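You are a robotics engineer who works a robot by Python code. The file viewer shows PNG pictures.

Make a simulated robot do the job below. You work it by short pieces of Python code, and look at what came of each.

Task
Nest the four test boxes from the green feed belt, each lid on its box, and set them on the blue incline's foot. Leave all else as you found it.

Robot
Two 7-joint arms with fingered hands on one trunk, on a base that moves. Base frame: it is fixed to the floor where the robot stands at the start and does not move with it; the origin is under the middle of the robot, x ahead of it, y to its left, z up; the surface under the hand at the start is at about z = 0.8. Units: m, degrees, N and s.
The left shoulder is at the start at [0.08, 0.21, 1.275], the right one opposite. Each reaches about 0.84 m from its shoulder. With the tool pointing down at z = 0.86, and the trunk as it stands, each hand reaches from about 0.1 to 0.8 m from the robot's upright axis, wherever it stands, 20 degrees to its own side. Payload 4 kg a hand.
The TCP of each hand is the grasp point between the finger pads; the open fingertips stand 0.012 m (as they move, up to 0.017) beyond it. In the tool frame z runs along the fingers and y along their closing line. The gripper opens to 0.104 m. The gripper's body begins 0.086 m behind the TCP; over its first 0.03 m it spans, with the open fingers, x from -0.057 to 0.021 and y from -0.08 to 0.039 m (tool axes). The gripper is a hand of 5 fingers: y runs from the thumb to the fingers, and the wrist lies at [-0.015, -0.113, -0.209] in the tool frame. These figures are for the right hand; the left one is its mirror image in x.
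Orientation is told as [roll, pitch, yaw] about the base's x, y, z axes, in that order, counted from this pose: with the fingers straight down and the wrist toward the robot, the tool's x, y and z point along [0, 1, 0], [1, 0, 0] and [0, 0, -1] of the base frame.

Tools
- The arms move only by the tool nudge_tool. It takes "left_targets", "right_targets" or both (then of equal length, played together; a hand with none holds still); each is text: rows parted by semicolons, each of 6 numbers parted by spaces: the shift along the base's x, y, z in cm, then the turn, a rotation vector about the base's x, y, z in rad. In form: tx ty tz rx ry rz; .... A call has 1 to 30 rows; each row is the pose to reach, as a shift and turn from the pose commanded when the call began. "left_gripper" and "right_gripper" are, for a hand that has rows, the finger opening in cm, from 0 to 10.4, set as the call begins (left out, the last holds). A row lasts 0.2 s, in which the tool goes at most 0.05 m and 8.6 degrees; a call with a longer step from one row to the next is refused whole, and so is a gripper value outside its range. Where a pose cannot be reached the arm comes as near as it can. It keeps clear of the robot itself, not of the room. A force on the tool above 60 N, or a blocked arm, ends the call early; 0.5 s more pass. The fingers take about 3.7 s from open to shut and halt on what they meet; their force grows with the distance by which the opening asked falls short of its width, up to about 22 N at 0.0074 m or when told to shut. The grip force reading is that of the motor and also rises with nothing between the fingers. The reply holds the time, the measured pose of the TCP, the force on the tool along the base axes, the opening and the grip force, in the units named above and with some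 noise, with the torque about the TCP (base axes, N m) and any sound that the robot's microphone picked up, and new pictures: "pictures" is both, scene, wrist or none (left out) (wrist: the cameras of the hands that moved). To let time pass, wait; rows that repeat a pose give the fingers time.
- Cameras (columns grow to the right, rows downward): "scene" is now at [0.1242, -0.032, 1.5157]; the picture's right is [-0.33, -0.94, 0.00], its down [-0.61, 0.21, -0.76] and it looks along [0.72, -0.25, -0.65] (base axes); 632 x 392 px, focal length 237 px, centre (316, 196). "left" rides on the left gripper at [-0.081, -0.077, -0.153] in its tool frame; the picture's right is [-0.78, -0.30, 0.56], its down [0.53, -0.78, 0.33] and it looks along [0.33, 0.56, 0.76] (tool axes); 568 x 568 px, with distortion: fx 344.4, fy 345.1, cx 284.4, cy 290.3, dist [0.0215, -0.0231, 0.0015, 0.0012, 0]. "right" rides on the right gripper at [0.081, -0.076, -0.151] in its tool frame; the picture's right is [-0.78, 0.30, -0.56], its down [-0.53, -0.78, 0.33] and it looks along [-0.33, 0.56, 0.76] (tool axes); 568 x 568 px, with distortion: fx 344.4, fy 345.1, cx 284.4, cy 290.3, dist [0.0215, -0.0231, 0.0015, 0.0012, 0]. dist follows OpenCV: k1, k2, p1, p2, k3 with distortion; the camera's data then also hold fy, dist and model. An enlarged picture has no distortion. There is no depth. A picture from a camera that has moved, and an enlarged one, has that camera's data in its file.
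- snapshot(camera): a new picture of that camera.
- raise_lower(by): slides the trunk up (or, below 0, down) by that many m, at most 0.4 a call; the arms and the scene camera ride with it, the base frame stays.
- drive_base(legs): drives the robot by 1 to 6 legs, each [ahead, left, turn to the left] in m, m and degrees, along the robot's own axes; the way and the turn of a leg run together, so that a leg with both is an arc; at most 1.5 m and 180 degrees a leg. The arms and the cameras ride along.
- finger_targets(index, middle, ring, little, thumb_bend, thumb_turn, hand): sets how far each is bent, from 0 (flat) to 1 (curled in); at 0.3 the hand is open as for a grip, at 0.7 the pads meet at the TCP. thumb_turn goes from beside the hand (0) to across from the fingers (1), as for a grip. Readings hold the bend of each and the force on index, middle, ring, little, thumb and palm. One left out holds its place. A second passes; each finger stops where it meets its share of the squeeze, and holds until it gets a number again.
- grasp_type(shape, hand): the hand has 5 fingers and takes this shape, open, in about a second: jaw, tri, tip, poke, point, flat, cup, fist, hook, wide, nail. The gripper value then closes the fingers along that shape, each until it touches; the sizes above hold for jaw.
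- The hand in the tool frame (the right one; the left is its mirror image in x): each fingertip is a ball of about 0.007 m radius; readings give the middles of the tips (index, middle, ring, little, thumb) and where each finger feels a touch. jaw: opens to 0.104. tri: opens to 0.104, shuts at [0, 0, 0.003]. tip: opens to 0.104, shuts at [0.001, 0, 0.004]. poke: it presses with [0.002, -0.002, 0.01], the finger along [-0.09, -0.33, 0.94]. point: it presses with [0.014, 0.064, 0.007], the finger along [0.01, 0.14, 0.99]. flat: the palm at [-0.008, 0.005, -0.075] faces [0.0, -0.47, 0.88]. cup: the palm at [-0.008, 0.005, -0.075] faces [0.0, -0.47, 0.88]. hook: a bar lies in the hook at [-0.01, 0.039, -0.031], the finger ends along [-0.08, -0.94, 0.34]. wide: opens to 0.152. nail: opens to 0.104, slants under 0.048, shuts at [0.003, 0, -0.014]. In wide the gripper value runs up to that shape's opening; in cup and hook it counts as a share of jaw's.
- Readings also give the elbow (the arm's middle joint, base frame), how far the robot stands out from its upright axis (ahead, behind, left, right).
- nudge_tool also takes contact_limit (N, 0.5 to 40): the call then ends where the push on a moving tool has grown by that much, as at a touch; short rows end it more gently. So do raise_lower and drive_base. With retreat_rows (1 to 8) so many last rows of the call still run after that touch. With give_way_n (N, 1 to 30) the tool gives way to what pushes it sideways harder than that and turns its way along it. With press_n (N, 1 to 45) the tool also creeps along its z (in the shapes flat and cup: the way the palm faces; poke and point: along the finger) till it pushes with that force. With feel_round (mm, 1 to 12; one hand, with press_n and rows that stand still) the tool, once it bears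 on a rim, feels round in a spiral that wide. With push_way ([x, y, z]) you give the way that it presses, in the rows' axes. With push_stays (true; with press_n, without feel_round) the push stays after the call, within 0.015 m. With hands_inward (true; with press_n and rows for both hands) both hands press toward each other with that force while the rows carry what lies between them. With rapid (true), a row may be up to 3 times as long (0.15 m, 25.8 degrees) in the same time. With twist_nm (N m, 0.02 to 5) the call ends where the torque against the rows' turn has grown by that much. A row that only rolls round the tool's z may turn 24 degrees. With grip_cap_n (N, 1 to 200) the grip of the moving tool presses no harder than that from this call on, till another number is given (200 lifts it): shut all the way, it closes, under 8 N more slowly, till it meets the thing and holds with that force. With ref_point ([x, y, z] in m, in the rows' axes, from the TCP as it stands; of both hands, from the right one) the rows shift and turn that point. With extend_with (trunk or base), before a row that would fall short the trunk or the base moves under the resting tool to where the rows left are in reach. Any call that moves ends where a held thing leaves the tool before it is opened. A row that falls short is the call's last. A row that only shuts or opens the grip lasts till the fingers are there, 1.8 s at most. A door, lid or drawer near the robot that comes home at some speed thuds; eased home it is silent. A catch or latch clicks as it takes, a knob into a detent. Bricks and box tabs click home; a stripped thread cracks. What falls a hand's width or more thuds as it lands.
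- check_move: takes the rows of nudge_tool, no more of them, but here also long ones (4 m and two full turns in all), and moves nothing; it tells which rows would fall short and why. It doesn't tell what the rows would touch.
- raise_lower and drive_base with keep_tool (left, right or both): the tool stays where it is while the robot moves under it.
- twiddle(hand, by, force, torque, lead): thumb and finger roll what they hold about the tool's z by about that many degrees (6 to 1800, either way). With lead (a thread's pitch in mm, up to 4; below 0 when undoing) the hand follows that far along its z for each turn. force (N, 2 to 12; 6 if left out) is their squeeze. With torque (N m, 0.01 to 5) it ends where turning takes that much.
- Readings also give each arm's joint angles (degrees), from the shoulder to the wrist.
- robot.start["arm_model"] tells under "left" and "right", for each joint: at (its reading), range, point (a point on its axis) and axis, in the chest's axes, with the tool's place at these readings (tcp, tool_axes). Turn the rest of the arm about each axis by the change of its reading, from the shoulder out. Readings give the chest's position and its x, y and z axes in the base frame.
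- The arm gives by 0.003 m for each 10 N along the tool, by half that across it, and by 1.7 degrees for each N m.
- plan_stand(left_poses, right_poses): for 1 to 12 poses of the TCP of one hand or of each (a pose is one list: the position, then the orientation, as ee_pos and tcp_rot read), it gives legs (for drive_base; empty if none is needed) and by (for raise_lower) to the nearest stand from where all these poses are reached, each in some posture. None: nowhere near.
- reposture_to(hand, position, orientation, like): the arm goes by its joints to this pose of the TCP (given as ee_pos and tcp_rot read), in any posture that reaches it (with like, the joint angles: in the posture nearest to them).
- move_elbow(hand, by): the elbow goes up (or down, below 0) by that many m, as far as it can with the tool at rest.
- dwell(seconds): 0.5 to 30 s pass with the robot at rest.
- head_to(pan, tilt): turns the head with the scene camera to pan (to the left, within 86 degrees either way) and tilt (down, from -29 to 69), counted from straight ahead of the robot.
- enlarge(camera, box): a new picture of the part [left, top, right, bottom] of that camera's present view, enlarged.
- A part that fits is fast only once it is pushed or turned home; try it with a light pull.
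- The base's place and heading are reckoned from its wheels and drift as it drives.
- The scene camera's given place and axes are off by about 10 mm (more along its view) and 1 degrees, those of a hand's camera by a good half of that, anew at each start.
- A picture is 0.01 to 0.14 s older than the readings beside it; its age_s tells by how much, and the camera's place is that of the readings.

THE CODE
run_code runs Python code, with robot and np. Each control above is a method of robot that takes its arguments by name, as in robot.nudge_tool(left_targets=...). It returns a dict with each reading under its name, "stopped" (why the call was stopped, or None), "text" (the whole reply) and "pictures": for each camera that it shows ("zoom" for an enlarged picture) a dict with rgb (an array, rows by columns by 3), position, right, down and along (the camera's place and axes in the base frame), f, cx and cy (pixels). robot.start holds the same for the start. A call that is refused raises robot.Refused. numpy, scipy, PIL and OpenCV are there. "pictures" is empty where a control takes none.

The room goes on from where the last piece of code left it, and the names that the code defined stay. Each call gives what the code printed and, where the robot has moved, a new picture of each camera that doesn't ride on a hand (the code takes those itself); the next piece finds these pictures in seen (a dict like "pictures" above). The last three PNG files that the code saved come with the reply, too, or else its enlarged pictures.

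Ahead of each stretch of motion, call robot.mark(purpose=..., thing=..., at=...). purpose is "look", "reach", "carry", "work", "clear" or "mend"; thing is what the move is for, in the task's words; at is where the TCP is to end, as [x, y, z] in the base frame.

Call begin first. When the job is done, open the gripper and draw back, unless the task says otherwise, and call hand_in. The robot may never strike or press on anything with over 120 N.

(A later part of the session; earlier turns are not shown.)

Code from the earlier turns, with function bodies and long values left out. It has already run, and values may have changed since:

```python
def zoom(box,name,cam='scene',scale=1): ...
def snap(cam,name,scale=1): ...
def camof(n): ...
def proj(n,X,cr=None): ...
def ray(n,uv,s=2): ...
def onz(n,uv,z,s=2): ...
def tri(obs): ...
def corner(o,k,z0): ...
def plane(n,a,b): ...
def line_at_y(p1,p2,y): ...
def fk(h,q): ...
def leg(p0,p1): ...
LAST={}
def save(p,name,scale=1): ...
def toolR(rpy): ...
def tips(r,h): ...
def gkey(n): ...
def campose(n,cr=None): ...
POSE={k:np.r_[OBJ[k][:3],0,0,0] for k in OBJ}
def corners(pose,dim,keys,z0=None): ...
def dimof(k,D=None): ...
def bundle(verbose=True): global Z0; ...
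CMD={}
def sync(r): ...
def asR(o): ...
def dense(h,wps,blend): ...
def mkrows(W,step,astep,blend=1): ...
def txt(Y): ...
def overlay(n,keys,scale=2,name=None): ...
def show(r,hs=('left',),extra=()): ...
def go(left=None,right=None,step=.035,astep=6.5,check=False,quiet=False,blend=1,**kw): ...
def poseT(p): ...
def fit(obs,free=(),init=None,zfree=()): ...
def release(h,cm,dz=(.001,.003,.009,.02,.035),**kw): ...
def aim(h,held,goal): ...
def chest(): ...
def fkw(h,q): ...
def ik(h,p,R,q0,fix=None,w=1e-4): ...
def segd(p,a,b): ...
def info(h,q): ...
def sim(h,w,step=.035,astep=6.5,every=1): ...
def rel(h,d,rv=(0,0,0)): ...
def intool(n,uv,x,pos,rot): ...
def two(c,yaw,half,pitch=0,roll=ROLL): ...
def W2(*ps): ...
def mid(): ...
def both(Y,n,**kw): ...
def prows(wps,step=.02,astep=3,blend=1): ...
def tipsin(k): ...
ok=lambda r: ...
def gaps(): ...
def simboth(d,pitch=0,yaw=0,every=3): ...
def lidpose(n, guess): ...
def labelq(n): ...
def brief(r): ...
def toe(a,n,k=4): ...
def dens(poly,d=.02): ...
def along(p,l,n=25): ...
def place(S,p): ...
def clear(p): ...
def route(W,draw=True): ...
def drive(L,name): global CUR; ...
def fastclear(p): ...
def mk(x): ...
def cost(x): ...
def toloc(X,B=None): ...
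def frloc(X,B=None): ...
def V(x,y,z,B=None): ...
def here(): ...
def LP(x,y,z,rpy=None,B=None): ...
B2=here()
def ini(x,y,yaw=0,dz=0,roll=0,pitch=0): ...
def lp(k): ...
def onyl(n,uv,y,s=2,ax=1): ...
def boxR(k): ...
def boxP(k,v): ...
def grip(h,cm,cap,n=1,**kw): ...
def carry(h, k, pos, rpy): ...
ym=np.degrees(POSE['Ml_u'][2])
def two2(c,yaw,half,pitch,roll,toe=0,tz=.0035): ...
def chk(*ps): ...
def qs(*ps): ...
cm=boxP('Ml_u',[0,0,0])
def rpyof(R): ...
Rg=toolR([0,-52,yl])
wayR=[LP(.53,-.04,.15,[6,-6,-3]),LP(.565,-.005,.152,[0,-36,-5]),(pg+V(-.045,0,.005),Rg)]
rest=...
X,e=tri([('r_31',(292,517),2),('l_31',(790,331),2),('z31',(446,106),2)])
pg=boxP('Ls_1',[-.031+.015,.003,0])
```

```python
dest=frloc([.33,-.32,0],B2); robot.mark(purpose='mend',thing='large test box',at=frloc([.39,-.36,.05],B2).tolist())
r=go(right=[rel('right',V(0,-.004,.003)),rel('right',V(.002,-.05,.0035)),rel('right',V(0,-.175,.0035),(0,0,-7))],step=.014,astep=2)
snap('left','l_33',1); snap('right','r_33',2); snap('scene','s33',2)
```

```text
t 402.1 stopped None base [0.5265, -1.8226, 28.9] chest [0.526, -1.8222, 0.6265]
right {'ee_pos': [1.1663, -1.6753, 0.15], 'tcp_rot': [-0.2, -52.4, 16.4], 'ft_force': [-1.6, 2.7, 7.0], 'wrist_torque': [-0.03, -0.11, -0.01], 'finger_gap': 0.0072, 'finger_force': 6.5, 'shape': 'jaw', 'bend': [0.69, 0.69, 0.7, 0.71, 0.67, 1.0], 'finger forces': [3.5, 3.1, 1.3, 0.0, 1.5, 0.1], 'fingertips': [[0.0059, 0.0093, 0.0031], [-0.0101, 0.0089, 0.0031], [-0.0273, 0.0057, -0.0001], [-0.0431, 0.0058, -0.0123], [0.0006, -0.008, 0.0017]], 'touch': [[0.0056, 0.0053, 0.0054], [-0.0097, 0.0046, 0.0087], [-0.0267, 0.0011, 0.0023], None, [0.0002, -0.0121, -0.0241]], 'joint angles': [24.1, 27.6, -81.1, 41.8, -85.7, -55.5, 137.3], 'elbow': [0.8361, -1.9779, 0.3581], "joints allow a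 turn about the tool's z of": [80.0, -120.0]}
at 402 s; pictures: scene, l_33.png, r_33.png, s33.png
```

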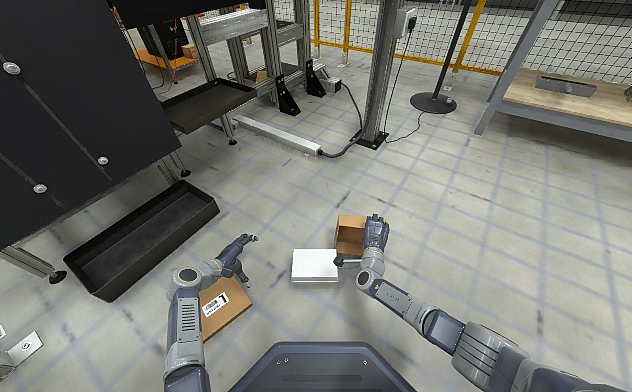

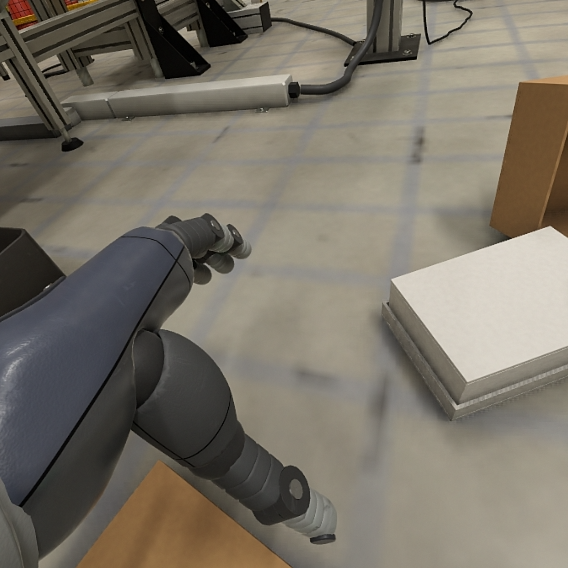

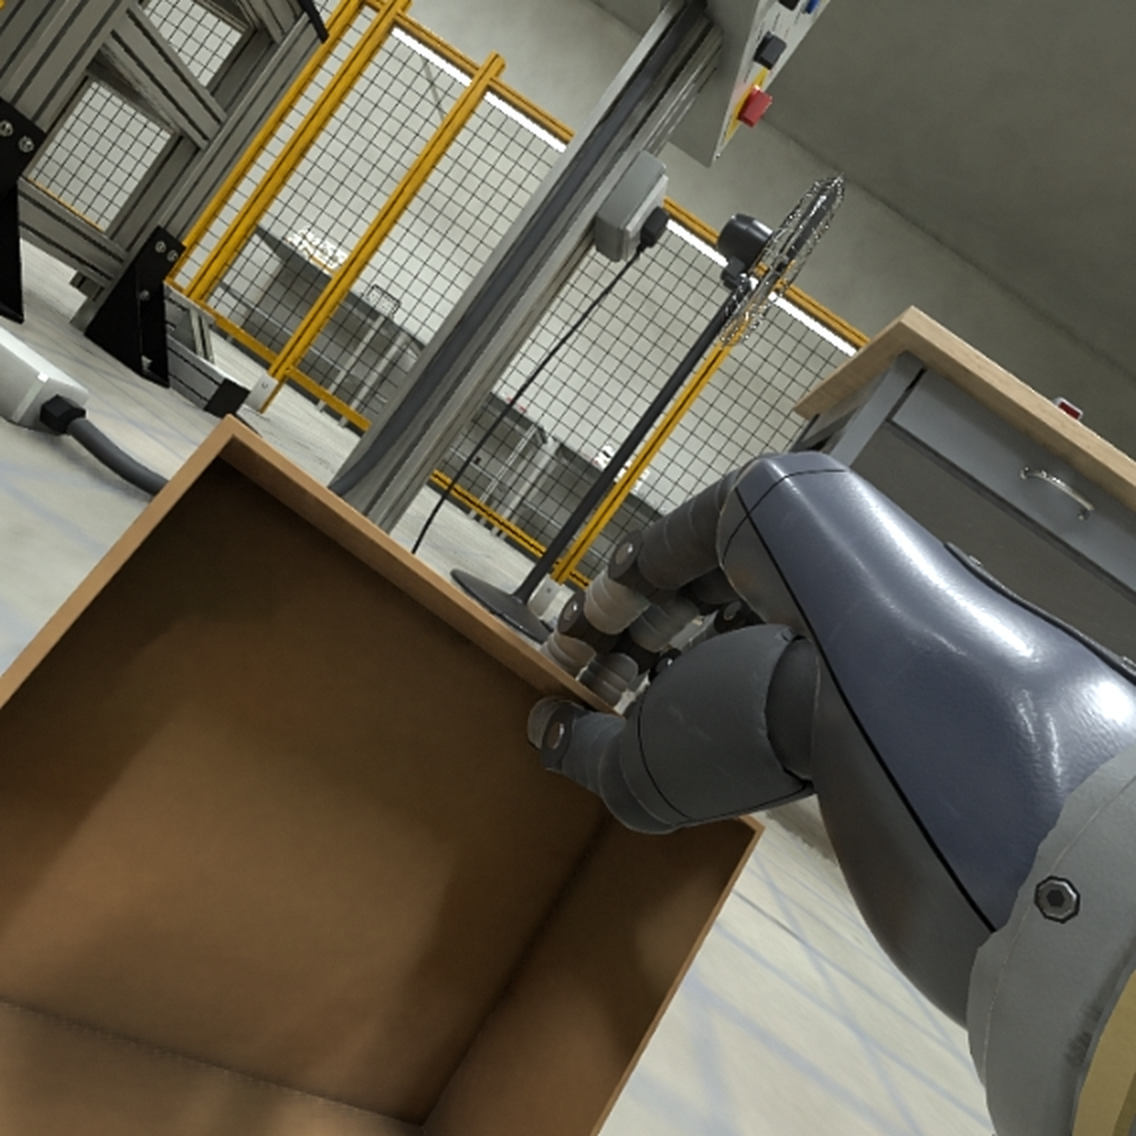

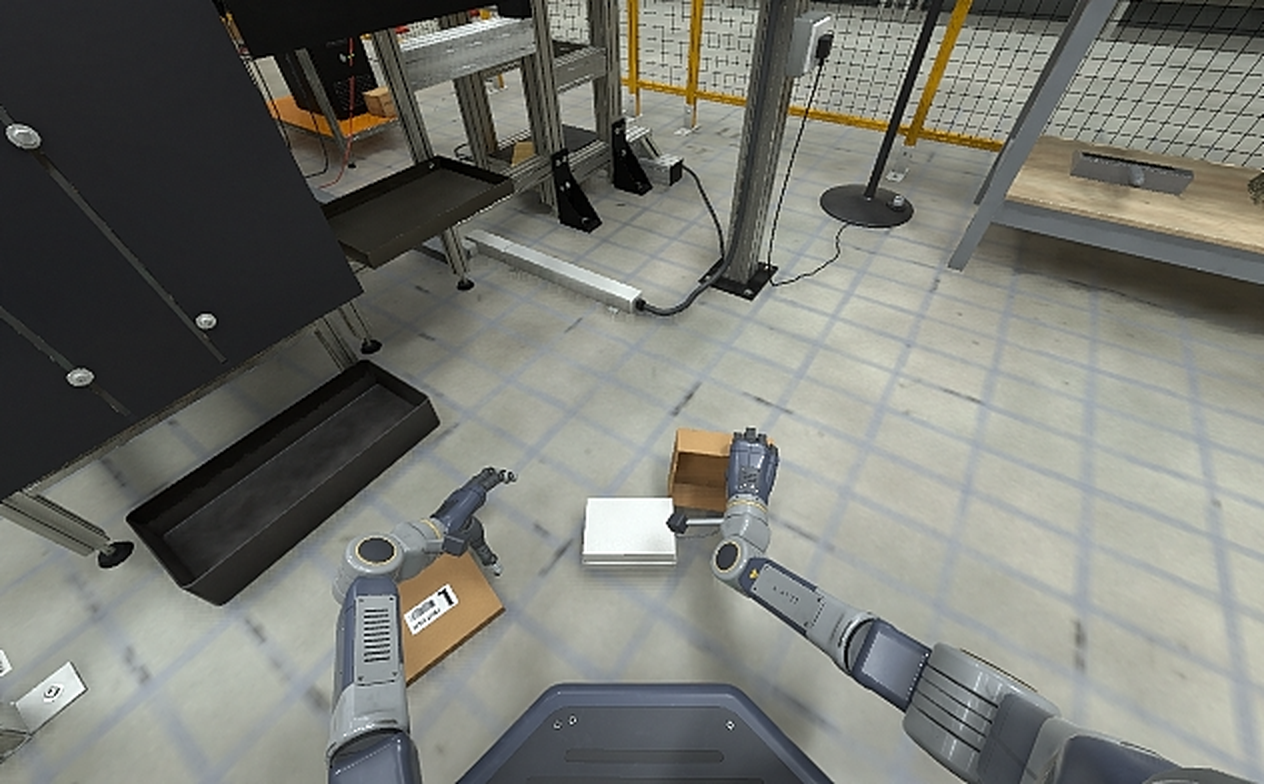

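```python
zoom([280,205,410,290],'z33',scale=2); print(toloc(CMD['right'][0],B2),toloc(LAST['right_ee_pos'],B2))
```

```text
[ 0.6306 -0.1814  0.1479] [ 0.6313 -0.1802  0.15  ]
at 402 s; pictures: z33.png
```

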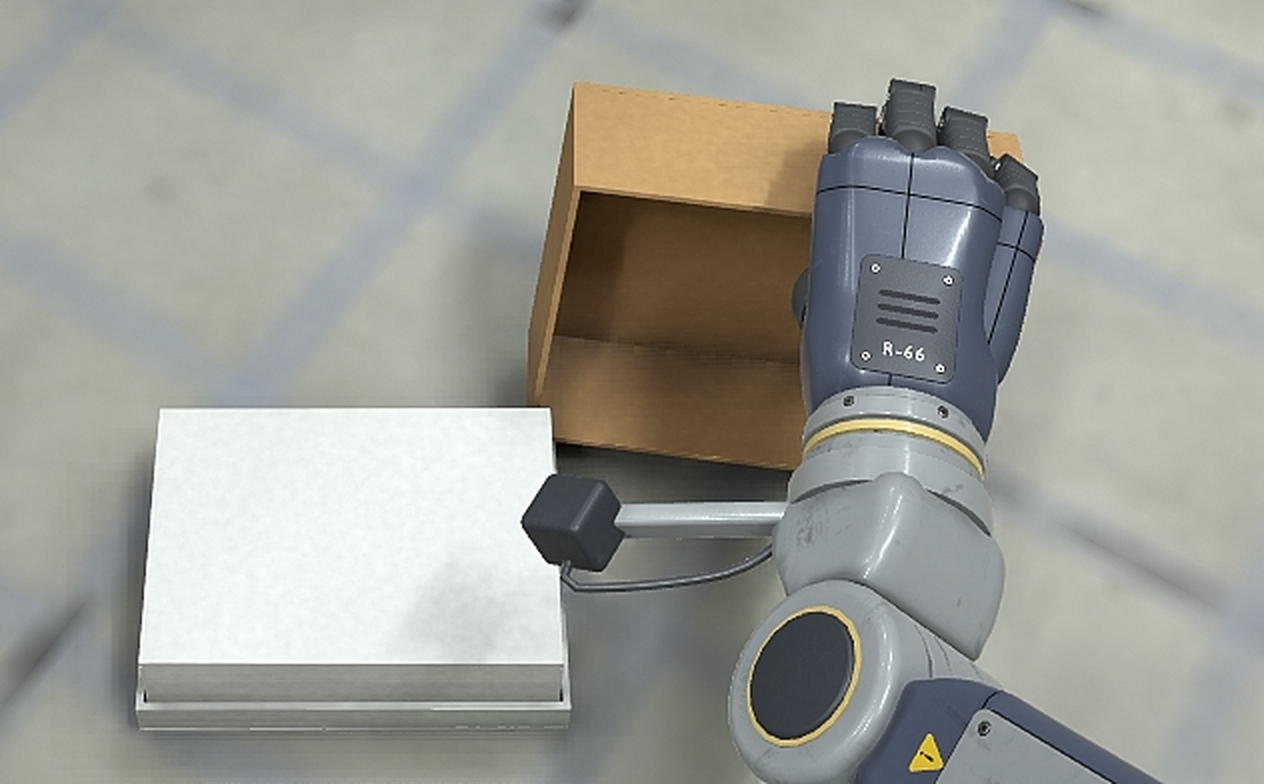

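```python
fit({'Ls_1':{'z33':{'tFL':(575,82),'tNL':(574,186),'tFR':(1017,134),'bFL':(528,333)},'r_33':{'tNL':(228,414),'bNR':(764,828)},'l_33':{'tFL':(1039,164),'bFL':(982,451)}}},free=('Ls_1',),init={'Ls_1':ini(.615,-.15,-8,.007,0,14)}); lp('Ls_1')
r=go(right=[rel('right',V(.003,-.003,.007)),rel('right',V(.012,-.04,.012)),rel('right',V(.005,-.06,.024))],step=.008,astep=2,grip_cap_n=10)
snap('right','r_34',2); zoom([300,205,430,290],'z34',scale=2)
```

```text
[('Ls_1', 'z33', 9.0), ('Ls_1', 'r_33', 198.7), ('Ls_1', 'l_33', 6.8)]
Ls_1 [ 1.1413 -1.6637  0.0174] rpy [ 1.67 11.99 24.69] sd [0.0045 0.0028 0.0026] [0.95 0.31 1.14]
Ls_1 local [ 0.615  -0.158   0.0174] roll,pitch,yaw [ 1.67 11.99 -4.21]
t 404.7 stopped None base [0.5265, -1.8226, 28.9] chest [0.5265, -1.8222, 0.6264]
right {'ee_pos': [1.1999, -1.7261, 0.1708], 'tcp_rot': [-0.3, -52.0, 16.4], 'ft_force': [-0.6, -0.3, -1.3], 'wrist_torque': [-0.04, 0.0, -0.03], 'finger_gap': 0.0044, 'finger_force': 10.1, 'shape': 'jaw', 'bend': [0.7, 0.7, 0.71, 0.71, 0.68, 1.0], 'finger forces': [2.6, 1.8, 0.5, 0.0, 5.5, 0.0], 'fingertips': [[0.007, 0.0064, 0.0029], [-0.011, 0.0059, 0.0031], [-0.027, 0.0042, -0.0013], [-0.0432, 0.0049, -0.0115], [-0.0005, -0.0075, 0.0023]], 'touch': [[0.007, 0.0019, 0.0043], [-0.0106, 0.0012, 0.004], [-0.0277, -0.0008, 0.0], None, [0.0005, -0.0028, 0.0009]], 'joint angles': [42.3, 28.8, -88.8, 50.3, -89.5, -48.1, 136.6], 'elbow': [0.8346, -2.0194, 0.3612], "joints allow a turn about the tool's z of": [310.0, -120.0]}
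at 405 s; pictures: scene, r_34.png, z34.png
```

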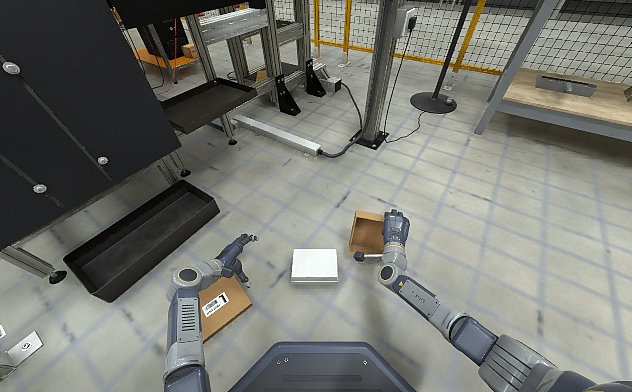

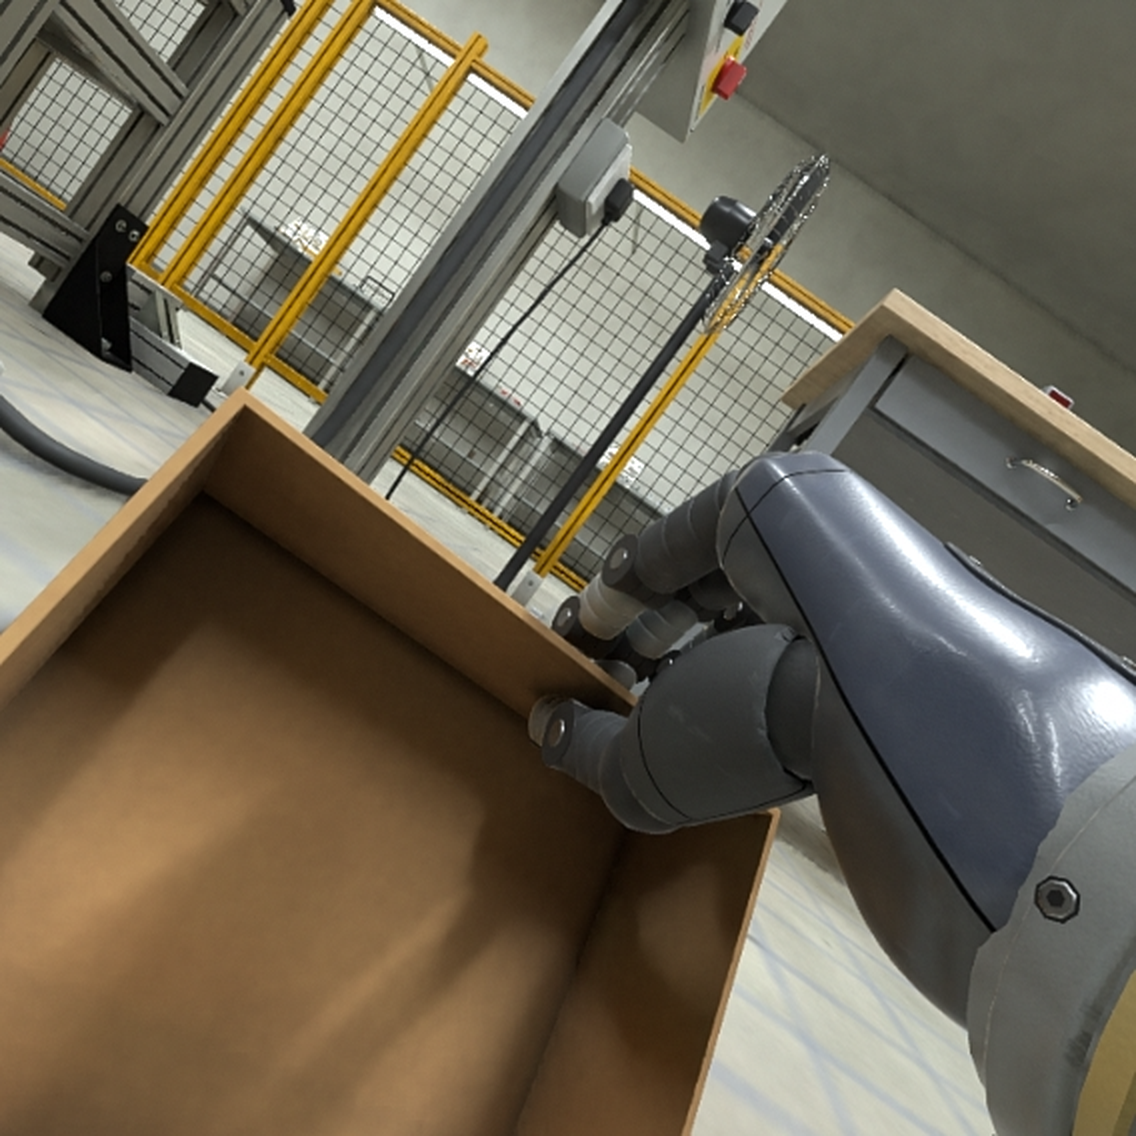

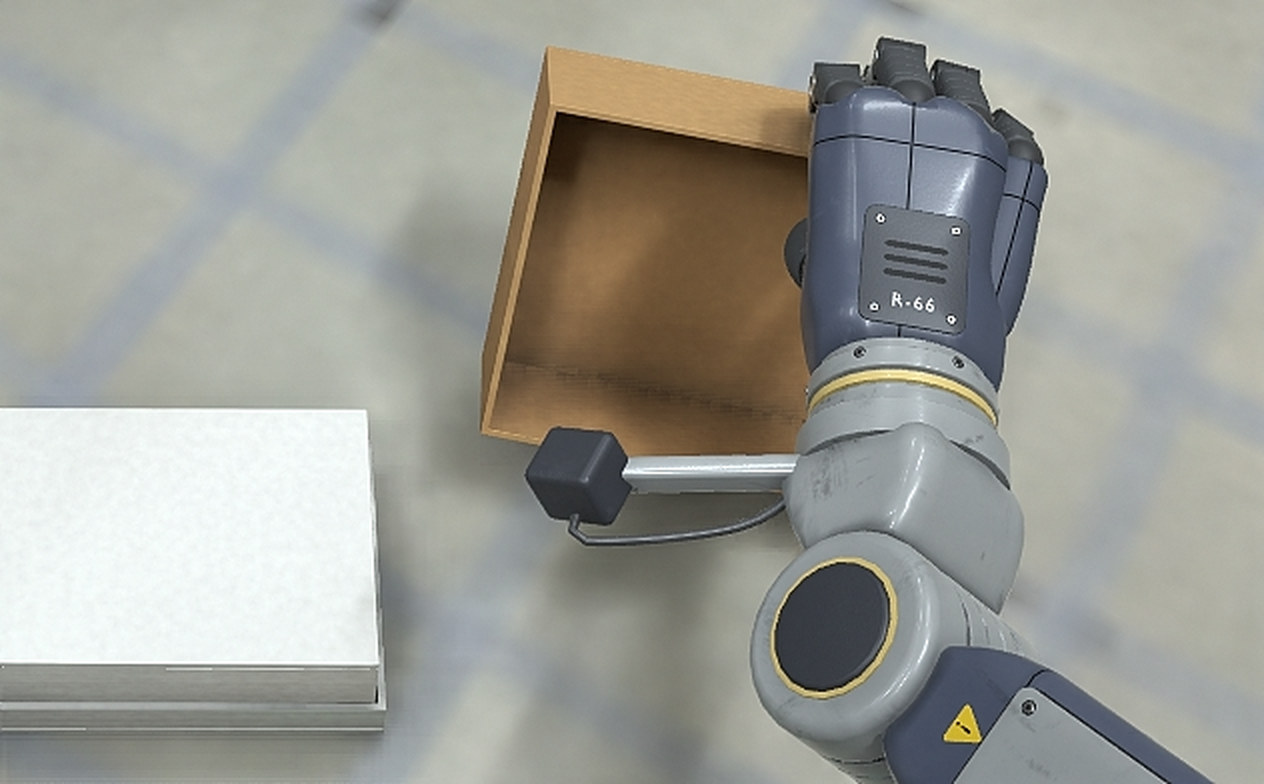

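```python
w=[LP(.58,-.31,.175,[0,-28,-19]),LP(.48,-.40,.12,[0,8,-25]),LP(.455,-.423,.085,[0,13,-25])]
robot.mark(purpose='mend',thing='large test box',at=frloc([.455,-.423,.045],B2).tolist())
r=go(right=w,step=.025,astep=4.5)
snap('right','r_35',2); zoom([380,260,510,345],'z35',scale=2)
```

```text
t 408.7 stopped None base [0.5265, -1.8226, 28.9] chest [0.5282, -1.8224, 0.6273]
right {'ee_pos': [1.1295, -1.9703, 0.0857], 'tcp_rot': [0.1, 12.9, 3.9], 'ft_force': [0.5, 0.5, -1.1], 'wrist_torque': [-0.01, -0.04, 0.02], 'finger_gap': 0.0045, 'finger_force': 10.0, 'shape': 'jaw', 'bend': [0.7, 0.71, 0.7, 0.71, 0.68, 1.0], 'finger forces': [3.6, 2.7, 0.1, 0.0, 6.4, 0.0], 'fingertips': [[0.0062, 0.0069, 0.0034], [-0.011, 0.0059, 0.0031], [-0.0263, 0.0066, -0.0002], [-0.0432, 0.0049, -0.0115], [-0.0005, -0.0075, 0.0023]], 'touch': [[0.0061, 0.0019, 0.0054], [-0.0109, 0.0007, 0.0034], None, None, [-0.0002, -0.0027, 0.0007]], 'joint angles': [76.1, 49.0, -103.4, 65.7, 38.5, -43.9, 37.4], 'elbow': [0.8401, -2.1508, 0.4338], "joints allow a turn about the tool's z of": [100.0, -20.0]}
at 409 s; pictures: scene, r_35.png, z35.png
```

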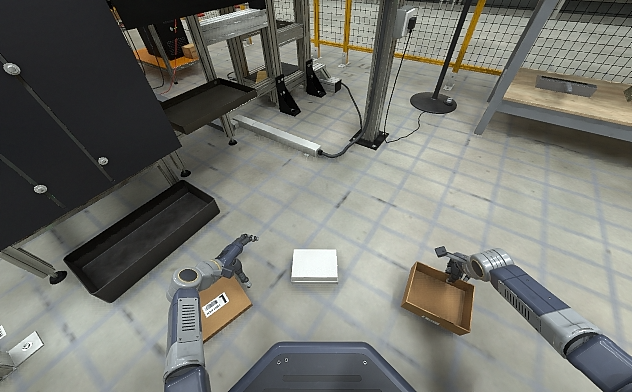

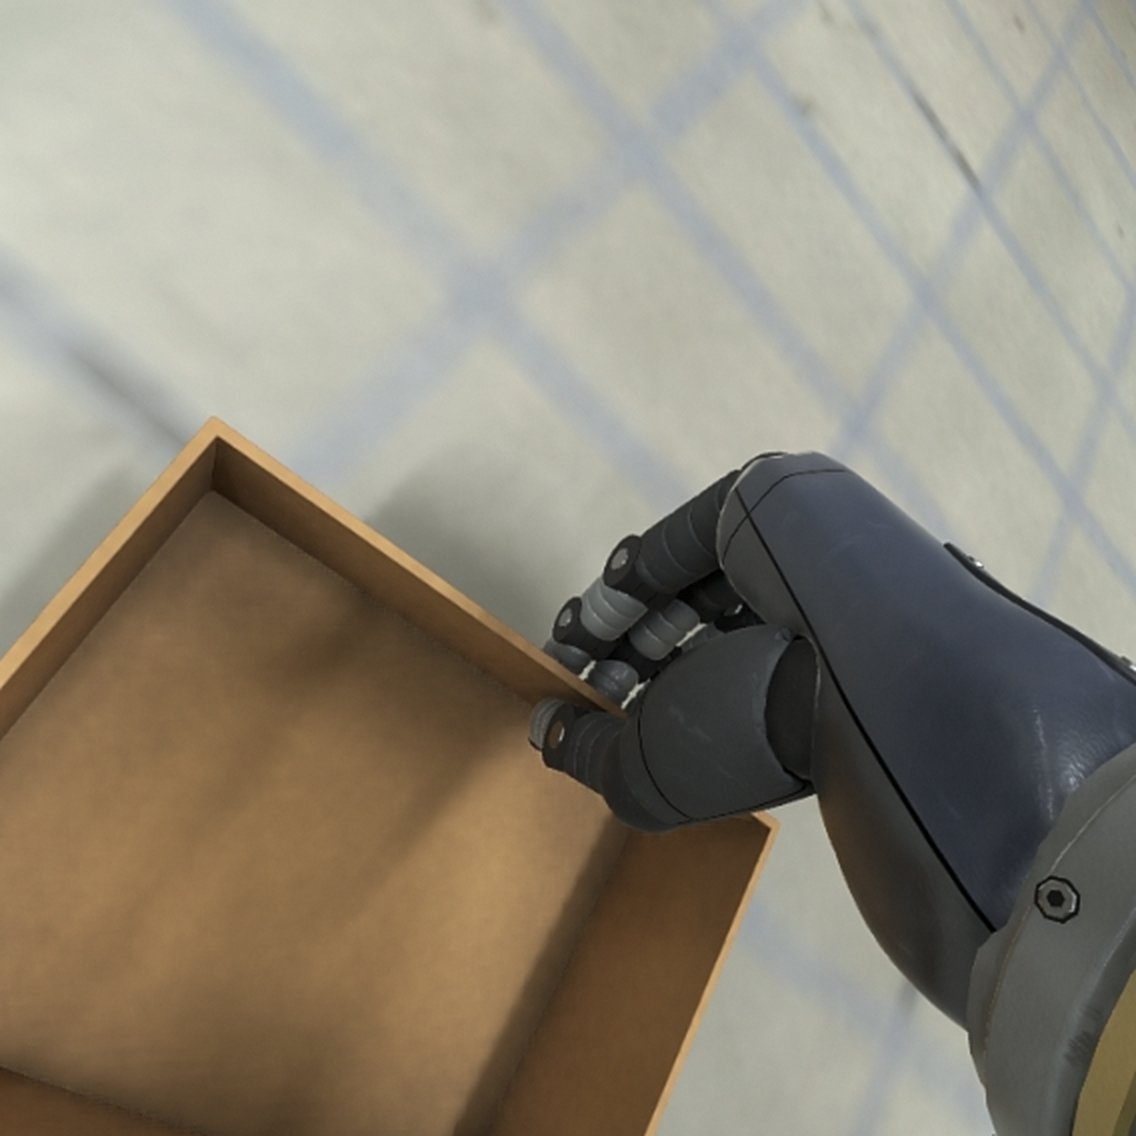

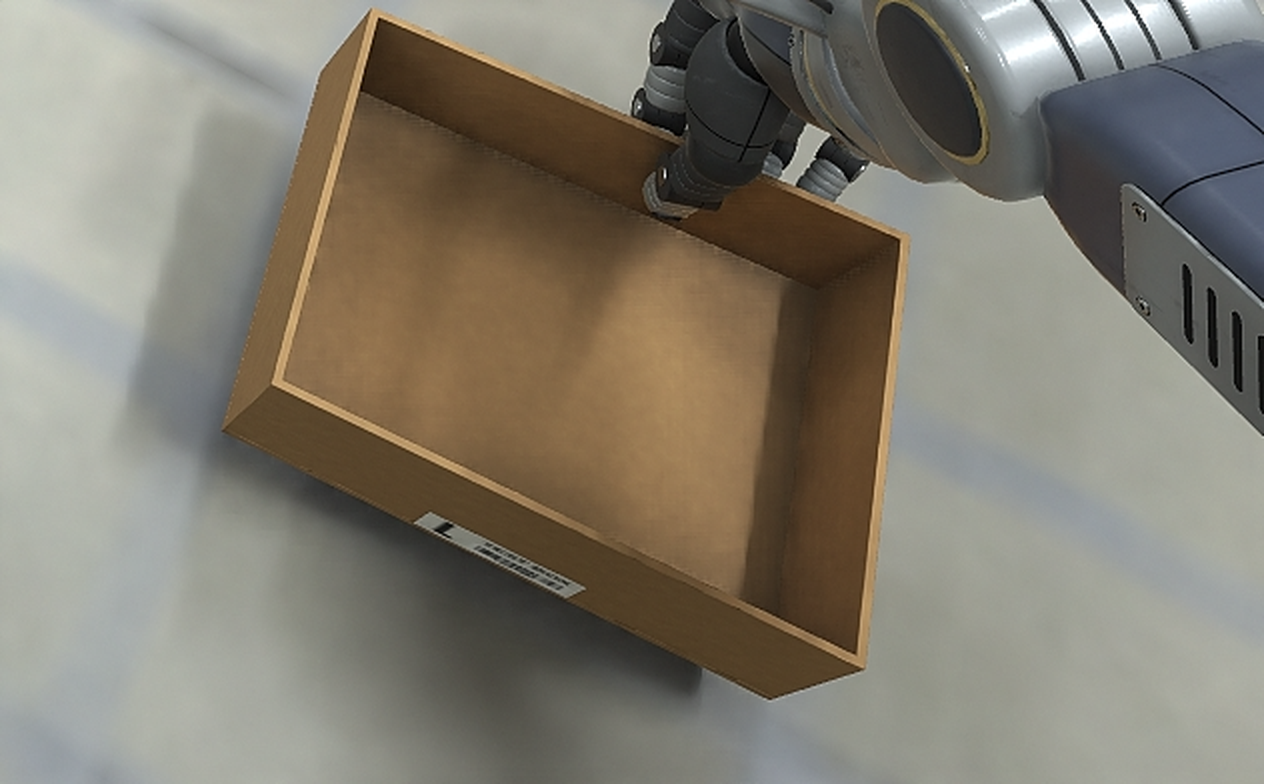

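```python
fit({'L_3':{'z35':{'tFL':(372,9),'tFR':(911,235),'tNL':(272,383),'tNR':(866,668),'bNL':(221,431),'bNR':(771,700),'bFL':(319,78)},'r_35':{'tFL':(214,416),'tFR':(779,824)}}},free=('L_3',),init={'L_3':ini(.40,-.37,-25,.03,0,-8)}); lp('L_3')
c=boxP('L_3',[0,0,0]); c[2]=0; y=np.degrees(POSE['L_3'][2])
r=go(right=[carry('right','L_3',c+[0,0,.012],[0,0,y]),carry('right','L_3',c+[0,0,.0005],[0,0,y])],step=.006,astep=2.5,contact_limit=4)
r=robot.nudge_tool(right_targets=txt(np.zeros((1,6))),right_gripper=3.1); show(r,('right',))
r=go(right=[rel('right',[0,0,.07])],step=.02)
```

```text
[('L_3', 'z35', 5.2), ('L_3', 'r_35', 0.5)]
L_3 [ 1.0577 -1.9498  0.0425] rpy [ 2.17 -3.76  1.63] sd [0.0008 0.0008 0.0009] [0.26 0.27 0.12]
L_3 local [ 0.4035 -0.3681  0.0425] roll,pitch,yaw [  2.17  -3.76 -27.27]
t 411.3 stopped None base [0.5265, -1.8226, 28.9] chest [0.5283, -1.8223, 0.6268]
right {'ee_pos': [1.1318, -1.9706, 0.0373], 'tcp_rot': [-2.0, 16.6, 3.3], 'ft_force': [0.0, 0.7, 0.0], 'wrist_torque': [-0.04, -0.05, 0.0], 'finger_gap': 0.0045, 'finger_force': 10.3, 'shape': 'jaw', 'bend': [0.7, 0.71, 0.7, 0.71, 0.68, 1.0], 'finger forces': [3.7, 2.6, 0.0, 0.1, 6.3, 0.0], 'fingertips': [[0.0062, 0.0069, 0.0034], [-0.011, 0.0059, 0.0031], [-0.0263, 0.0066, -0.0002], [-0.0432, 0.0049, -0.0115], [-0.0005, -0.0075, 0.0023]], 'touch': [[0.006, 0.0013, 0.0047], [-0.0112, 0.0007, 0.0038], None, None, [0.0001, -0.0031, -0.0002]], 'joint angles': [65.8, 47.0, -101.2, 51.1, 43.0, -40.2, 34.1], 'elbow': [0.8657, -2.1145, 0.4206], "joints allow a turn about the tool's z of": [70.0, -60.0]}
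t 412.7 stopped None base [0.5265, -1.8226, 28.9] chest [0.5282, -1.8223, 0.6268]
right {'ee_pos': [1.1317, -1.9706, 0.0375], 'tcp_rot': [-1.9, 16.7, 3.3], 'ft_force': [-0.2, -0.8, -0.8], 'mean force': [0.09, -0.04, 0.0], 'wrist_torque': [0.01, 0.01, 0.0], 'finger_gap': 0.0299, 'finger_force': 0.0, 'shape': 'jaw', 'bend': [0.58, 0.58, 0.59, 0.58, 0.59, 1.0], 'finger forces': [0.1, 0.0, 0.0, 0.0, 0.0, 0.0], 'fingertips': [[0.0063, 0.0215, 0.0042], [-0.0118, 0.0224, 0.0039], [-0.0269, 0.0229, 0.0002], [-0.0433, 0.0247, -0.012], [-0.0004, -0.0228, 0.0024]], 'joint angles': [65.8, 47.0, -101.2, 51.2, 43.1, -40.3, 34.0], 'elbow': [0.8657, -2.1145, 0.4206], "joints allow a turn about the tool's z of": [70.0, -60.0]}
t 414.4 stopped None base [0.5265, -1.8226, 28.9] chest [0.5282, -1.8223, 0.6271]
right {'ee_pos': [1.1339, -1.97, 0.1076], 'tcp_rot': [-1.9, 16.7, 3.3], 'ft_force': [0.3, -0.4, 0.1], 'wrist_torque': [-0.01, 0.05, -0.02], 'finger_gap': 0.0302, 'finger_force': 0.0, 'shape': 'jaw', 'bend': [0.58, 0.58, 0.58, 0.58, 0.59, 1.0], 'finger forces': [0.1, 0.1, 0.0, 0.1, 0.1, 0.1], 'fingertips': [[0.0063, 0.0215, 0.0042], [-0.0118, 0.0224, 0.0039], [-0.0269, 0.0229, 0.0002], [-0.0433, 0.0247, -0.012], [-0.0004, -0.0228, 0.0024]], 'joint angles': [72.5, 52.9, -101.7, 66.6, 43.1, -50.9, 36.9], 'elbow': [0.8579, -2.1486, 0.448], "joints allow a turn about the tool's z of": [100.0, -80.0]}
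at 414 s; pictures: scene
```

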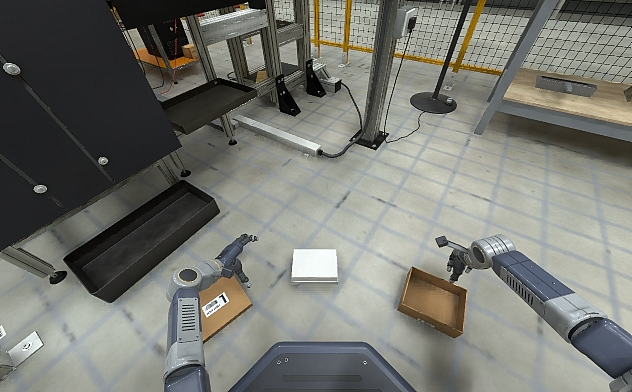

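```python
robot.mark(purpose='mend',thing='medium test box',at=(cm+[0,0,.022]).tolist())
r=go(right=[LP(.53,-.30,.14,[10,6,-12]),LP(.54,-.20,.14,[16,0,-4])])
pr=LP(.53,-.15,.12,[35,-12,0]); qr,e=ik('right',*pr,[-5,12,10,65,55,-45,-45],fix=(2,8)); print(qr,e)
r=robot.reposture_to(hand='right',position=pr[0].tolist(),orientation=rpyof(pr[1]),like=qr.tolist()); show(r,('right',)); CMD['right']=pr
for h in('left','right'): r=robot.grasp_type(shape='tip',hand=h)
r=go(**W2(two2(cm+[0,0,.06],ym,.115,-18,35,3.5)),left_gripper=5.6,right_gripper=5.6,step=.02)
snap('left','l_36',2); snap('right','r_36',2); zoom([262,225,372,305],'z36',scale=2)
```

```text
t 416.8 stopped None base [0.5265, -1.8226, 28.9] chest [0.5288, -1.822, 0.6256]
right {'ee_pos': [1.0995, -1.7362, 0.1393], 'tcp_rot': [15.8, 0.1, 24.9], 'ft_force': [-0.2, 0.4, 0.1], 'wrist_torque': [0.01, -0.04, 0.0], 'finger_gap': 0.0302, 'finger_force': 0.2, 'shape': 'jaw', 'bend': [0.58, 0.58, 0.58, 0.58, 0.59, 1.0], 'finger forces': [0.1, 0.1, 0.1, 0.0, 0.0, 0.1], 'fingertips': [[0.0063, 0.0215, 0.0042], [-0.0118, 0.0224, 0.0039], [-0.0269, 0.0229, 0.0002], [-0.0433, 0.0247, -0.012], [-0.0004, -0.0228, 0.0024]], 'joint angles': [60.2, 43.0, -98.1, 74.9, 34.4, -34.5, 40.6], 'elbow': [0.8637, -2.0915, 0.4084], "joints allow a turn about the tool's z of": [130.0, -10.0]}
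[  6.4913   8.0577   8.      64.6928  61.9075 -44.2084 -42.2769] 3.362258372608733e-07
t 420.3 stopped None base [0.5265, -1.8226, 28.9] chest [0.5285, -1.8218, 0.6261]
right {'ee_pos': [1.0629, -1.6973, 0.1206], 'tcp_rot': [35.0, -12.2, 28.9], 'ft_force': [-0.1, 0.1, 1.0], 'wrist_torque': [-0.02, -0.08, -0.03], 'finger_gap': 0.0302, 'finger_force': 0.2, 'shape': 'jaw', 'bend': [0.58, 0.58, 0.58, 0.58, 0.59, 1.0], 'finger forces': [0.0, 0.1, 0.0, 0.1, 0.0, 0.0], 'fingertips': [[0.0063, 0.0215, 0.0042], [-0.0118, 0.0224, 0.0039], [-0.0269, 0.0229, 0.0002], [-0.0433, 0.0247, -0.012], [-0.0004, -0.0228, 0.0024]], 'joint angles': [8.0, 7.7, 6.2, 65.0, 62.5, -44.0, -42.5], 'elbow': [0.7173, -1.9585, 0.3266]}
t 424.4 stopped None base [0.5265, -1.8226, 28.9] chest [0.5285, -1.8219, 0.6263]
left {'ee_pos': [0.9239, -1.4449, 0.0629], 'tcp_rot': [-33.9, -17.9, 25.9], 'ft_force': [-1.1, 0.1, 0.7], 'wrist_torque': [0.02, -0.02, -0.02], 'finger_gap': 0.0559, 'finger_force': 0.0, 'shape': 'tip', 'bend': [0.48, 0.93, 0.95, 0.96, 0.48, 1.0], 'finger forces': [0.1, 0.0, 0.0, 0.0, 0.0, 0.0], 'fingertips': [[0.0, 0.0346, 0.004], [0.0092, -0.004, -0.0467], [0.0254, -0.0069, -0.0553], [0.0364, -0.0081, -0.0616], [0.0005, -0.0363, 0.0036]], 'joint angles': [-9.3, 13.0, 32.8, 46.2, 75.9, -44.5, -74.3], 'elbow': [0.5488, -1.5931, 0.334], "joints allow a turn about the tool's z of": [40.0, -20.0]}
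right {'ee_pos': [1.0403, -1.649, 0.0622], 'tcp_rot': [33.7, -17.9, 33.2], 'ft_force': [0.6, 0.3, -0.1], 'wrist_torque': [0.02, 0.04, -0.02], 'finger_gap': 0.0562, 'finger_force': 0.0, 'shape': 'tip', 'bend': [0.48, 0.93, 0.95, 0.96, 0.48, 1.0], 'finger forces': [0.0, 0.1, 0.1, 0.0, 0.0, 0.0], 'fingertips': [[0.0, 0.0346, 0.0041], [-0.0097, -0.0031, -0.047], [-0.025, -0.0072, -0.0559], [-0.0372, -0.0083, -0.0621], [-0.0002, -0.0359, 0.0037]], 'joint angles': [1.1, 11.7, 5.4, 46.0, 88.0, -35.0, -73.3], 'elbow': [0.7354, -1.9508, 0.3279], "joints allow a turn about the tool's z of": [10.0, -40.0]}
at 424 s; pictures: scene, l_36.png, r_36.png, z36.png
```

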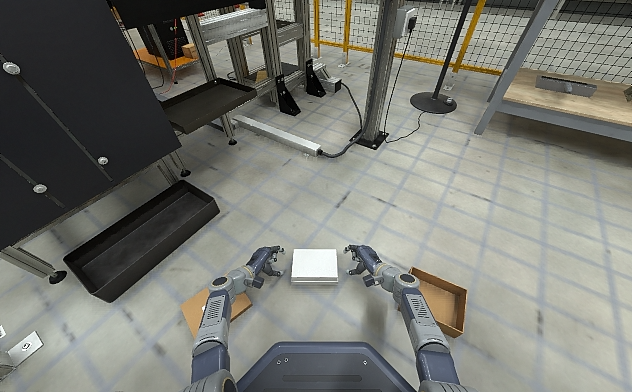

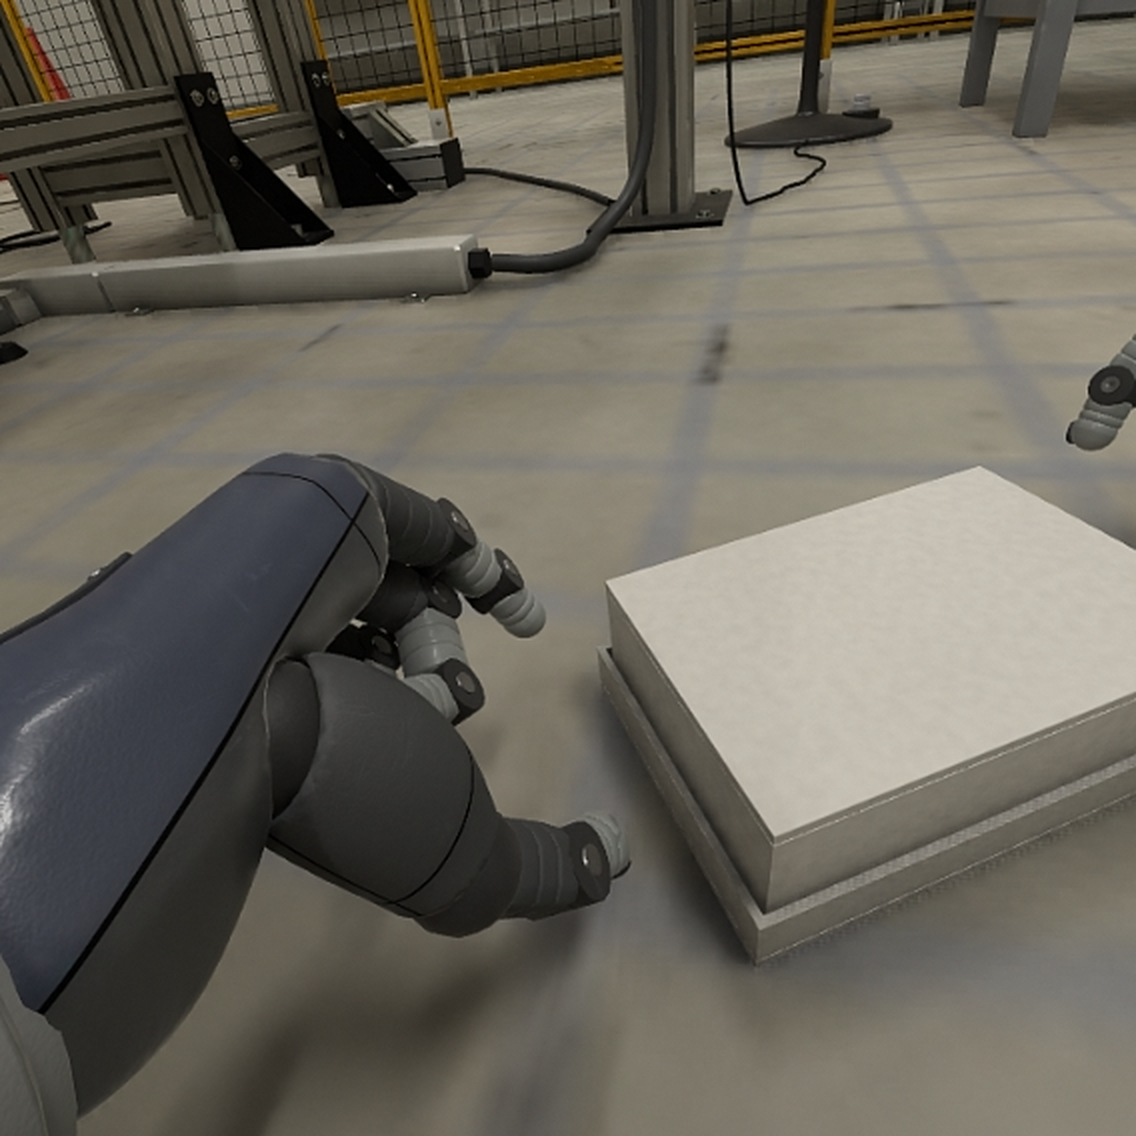

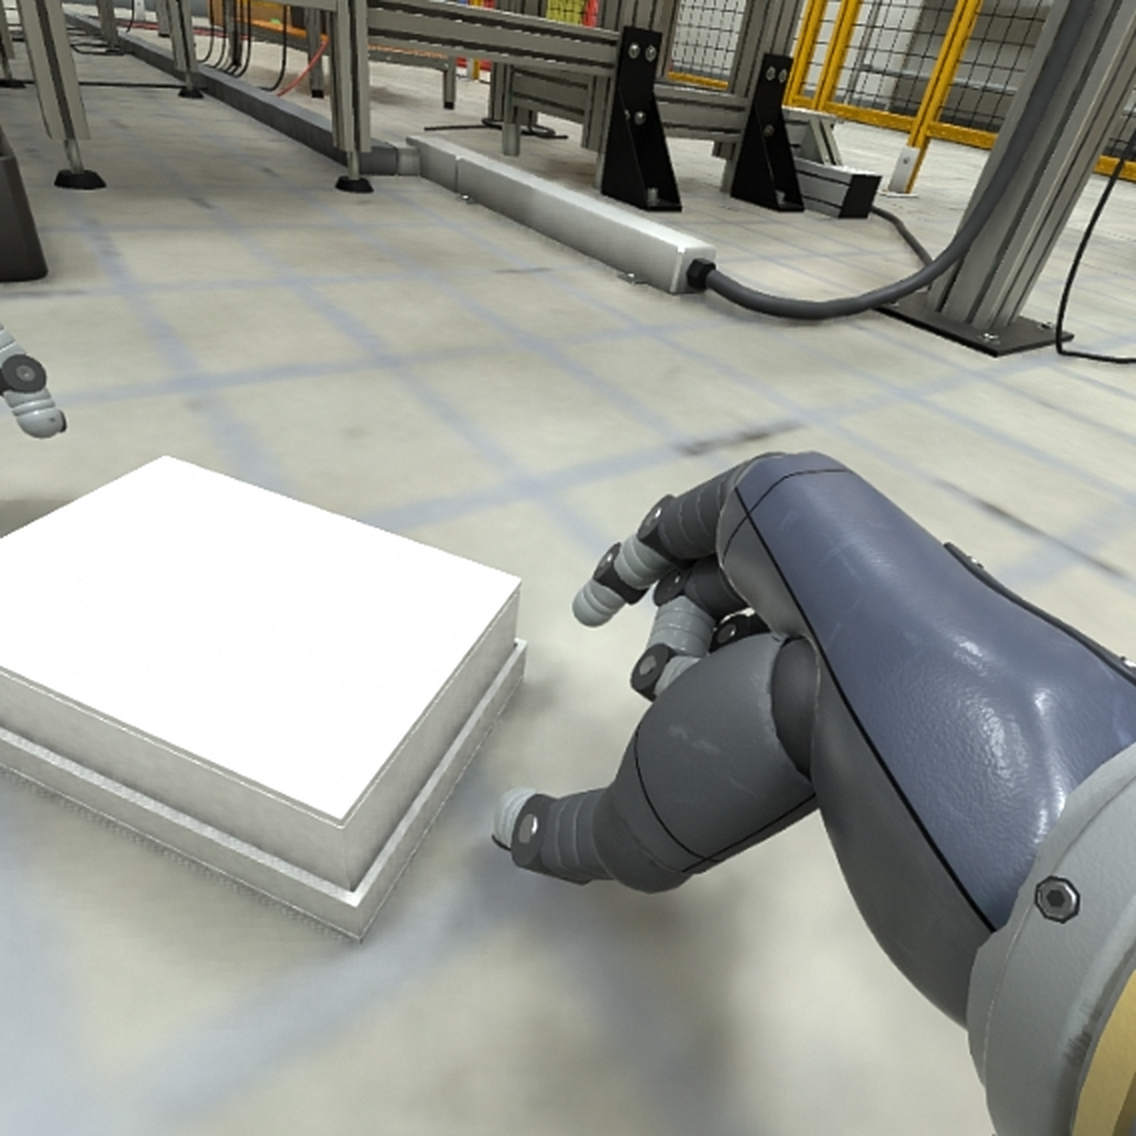

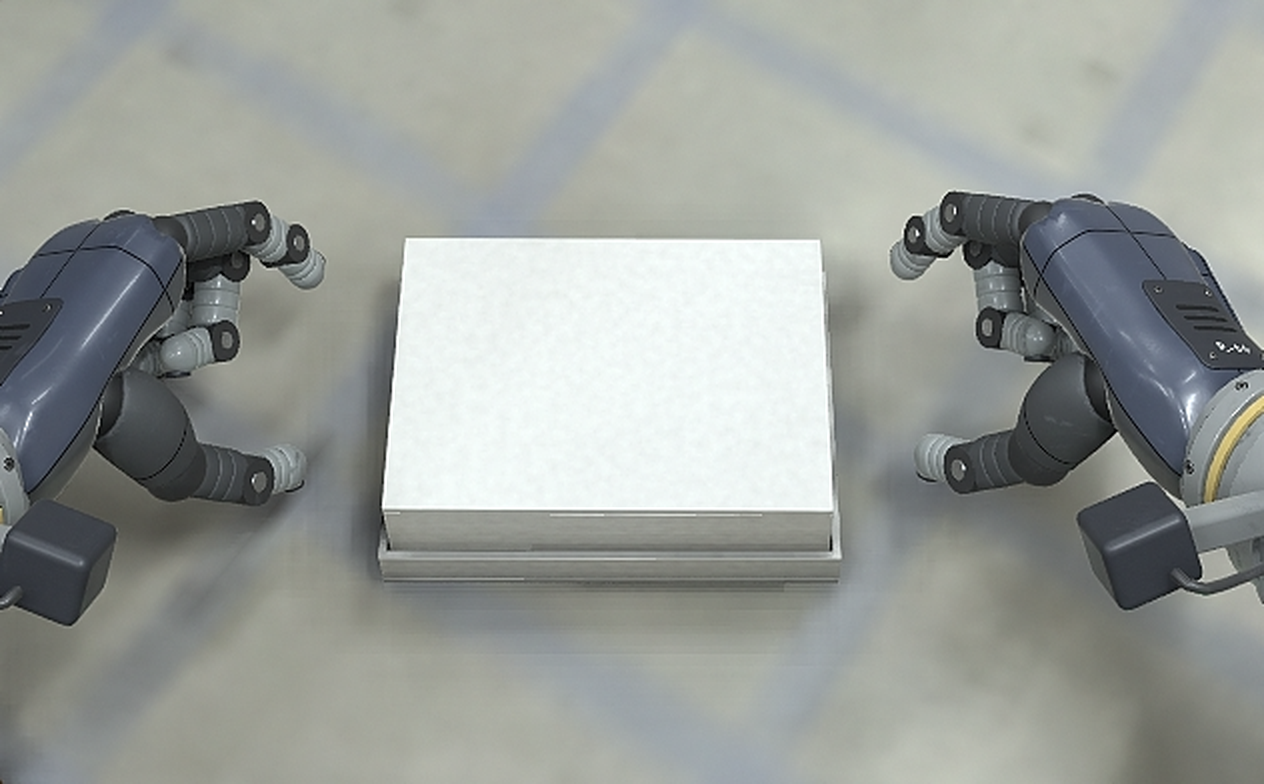

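```python
o8={'M_u':{'z36':{'tFL':(405,239),'tFR':(820,240),'tNL':(383,509),'tNR':(835,510)},'l_36':{'tFL':(605,581),'tFR':(979,466),'tNL':(774,837)},'r_36':{'tFL':(166,456),'tFR':(521,580),'tNR':(343,820)}},
 'Ml_u':{'z36':{'bNL':(382,582),'bNR':(839,582),'tNR':(842,558)},'l_36':{'tNL':(758,928),'bNL':(756,968),'tFL':(597,647)},'r_36':{'tNR':(354,907),'bNR':(361,945),'tFR':(527,642)}}}
fit(o8,free=('M_u',)); lp('M_u'); lp('Ml_u')
ym=np.degrees((POSE['Ml_u'][2]+POSE['M_u'][2])/2); cm=(boxP('Ml_u',[0,0,0])+boxP('M_u',[0,0,0]))/2; cm[2]=0
r=go(**W2(two2(cm+[0,0,.026],ym,.102,-19,35,3.5),two2(cm+[0,0,.024],ym,.0895,-19,35,3.5)),step=.009)
for h in('left','right'): print([toloc(t,B2) for t in tips(r,h)[[0,4]]])
```

```text
[('M_u', 'z36', 1.1), ('M_u', 'l_36', 0.4), ('M_u', 'r_36', 0.6), ('Ml_u', 'z36', 1.6), ('Ml_u', 'l_36', 1.9), ('Ml_u', 'r_36', 1.8)]
M_u [ 0.9817 -1.548   0.0035] rpy [ 0.12 -0.19 28.27] sd [0.0007 0.0007 0.0005] [0.18 0.27 0.11]
Ml_u [ 0.982  -1.5474 -0.0003] rpy [ 0.    0.07 28.44] sd [0.0006 0.0006 0.0002] [0.06 0.06 0.13]
M_u local [0.5312 0.0204 0.0035] roll,pitch,yaw [ 0.12 -0.19 -0.63]
Ml_u local [ 0.5318  0.0208 -0.0003] roll,pitch,yaw [ 0.    0.07 -0.46]
t 426.3 stopped None base [0.5265, -1.8226, 28.9] chest [0.5286, -1.8218, 0.6263]
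left {'ee_pos': [0.936, -1.4687, 0.0264], 'tcp_rot': [-33.8, -18.7, 24.9], 'ft_force': [-1.0, 1.4, 0.3], 'wrist_torque': [0.03, 0.03, -0.03], 'finger_gap': 0.0556, 'finger_force': 0.0, 'shape': 'tip', 'bend': [0.48, 0.93, 0.95, 0.96, 0.48, 1.0], 'finger forces': [1.0, 0.1, 0.1, 0.0, 0.8, 0.0], 'fingertips': [[0.0, 0.0346, 0.004], [0.0092, -0.004, -0.0467], [0.0254, -0.0069, -0.0553], [0.0364, -0.0081, -0.0616], [0.001, -0.0366, 0.0031]], 'touch': [[-0.0026, 0.0382, 0.0119], None, None, None, [-0.0034, -0.0401, 0.0113]], 'joint angles': [-9.0, 18.0, 35.4, 31.6, 83.1, -43.1, -90.2], 'elbow': [0.5753, -1.5857, 0.3363], "joints allow a turn about the tool's z of": [20.0, -20.0]}
right {'ee_pos': [1.024, -1.6288, 0.0269], 'tcp_rot': [33.7, -18.8, 32.1], 'ft_force': [0.8, -0.4, -0.9], 'wrist_torque': [0.0, 0.0, -0.02], 'finger_gap': 0.0562, 'finger_force': 0.1, 'shape': 'tip', 'bend': [0.48, 0.93, 0.95, 0.96, 0.48, 1.0], 'finger forces': [1.1, 0.0, 0.0, 0.0, 0.0, 0.1], 'fingertips': [[0.0, 0.0346, 0.0041], [-0.0097, -0.0031, -0.047], [-0.025, -0.0072, -0.0559], [-0.0372, -0.0083, -0.0621], [-0.0002, -0.0359, 0.0037]], 'touch': [[0.0036, 0.0381, 0.0115], None, None, None, None], 'joint angles': [-5.9, 14.9, 9.6, 33.9, 105.2, -32.1, -92.2], 'elbow': [0.7416, -1.9316, 0.3332], "joints allow a turn about the tool's z of": [0.0, -30.0]}
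[array([0.5631, 0.1073, 0.0343]), array([0.4959, 0.1134, 0.0117])]
[array([ 0.5629, -0.0666,  0.0348]), array([ 0.4962, -0.0707,  0.0123])]
at 426 s; pictures: scene
```

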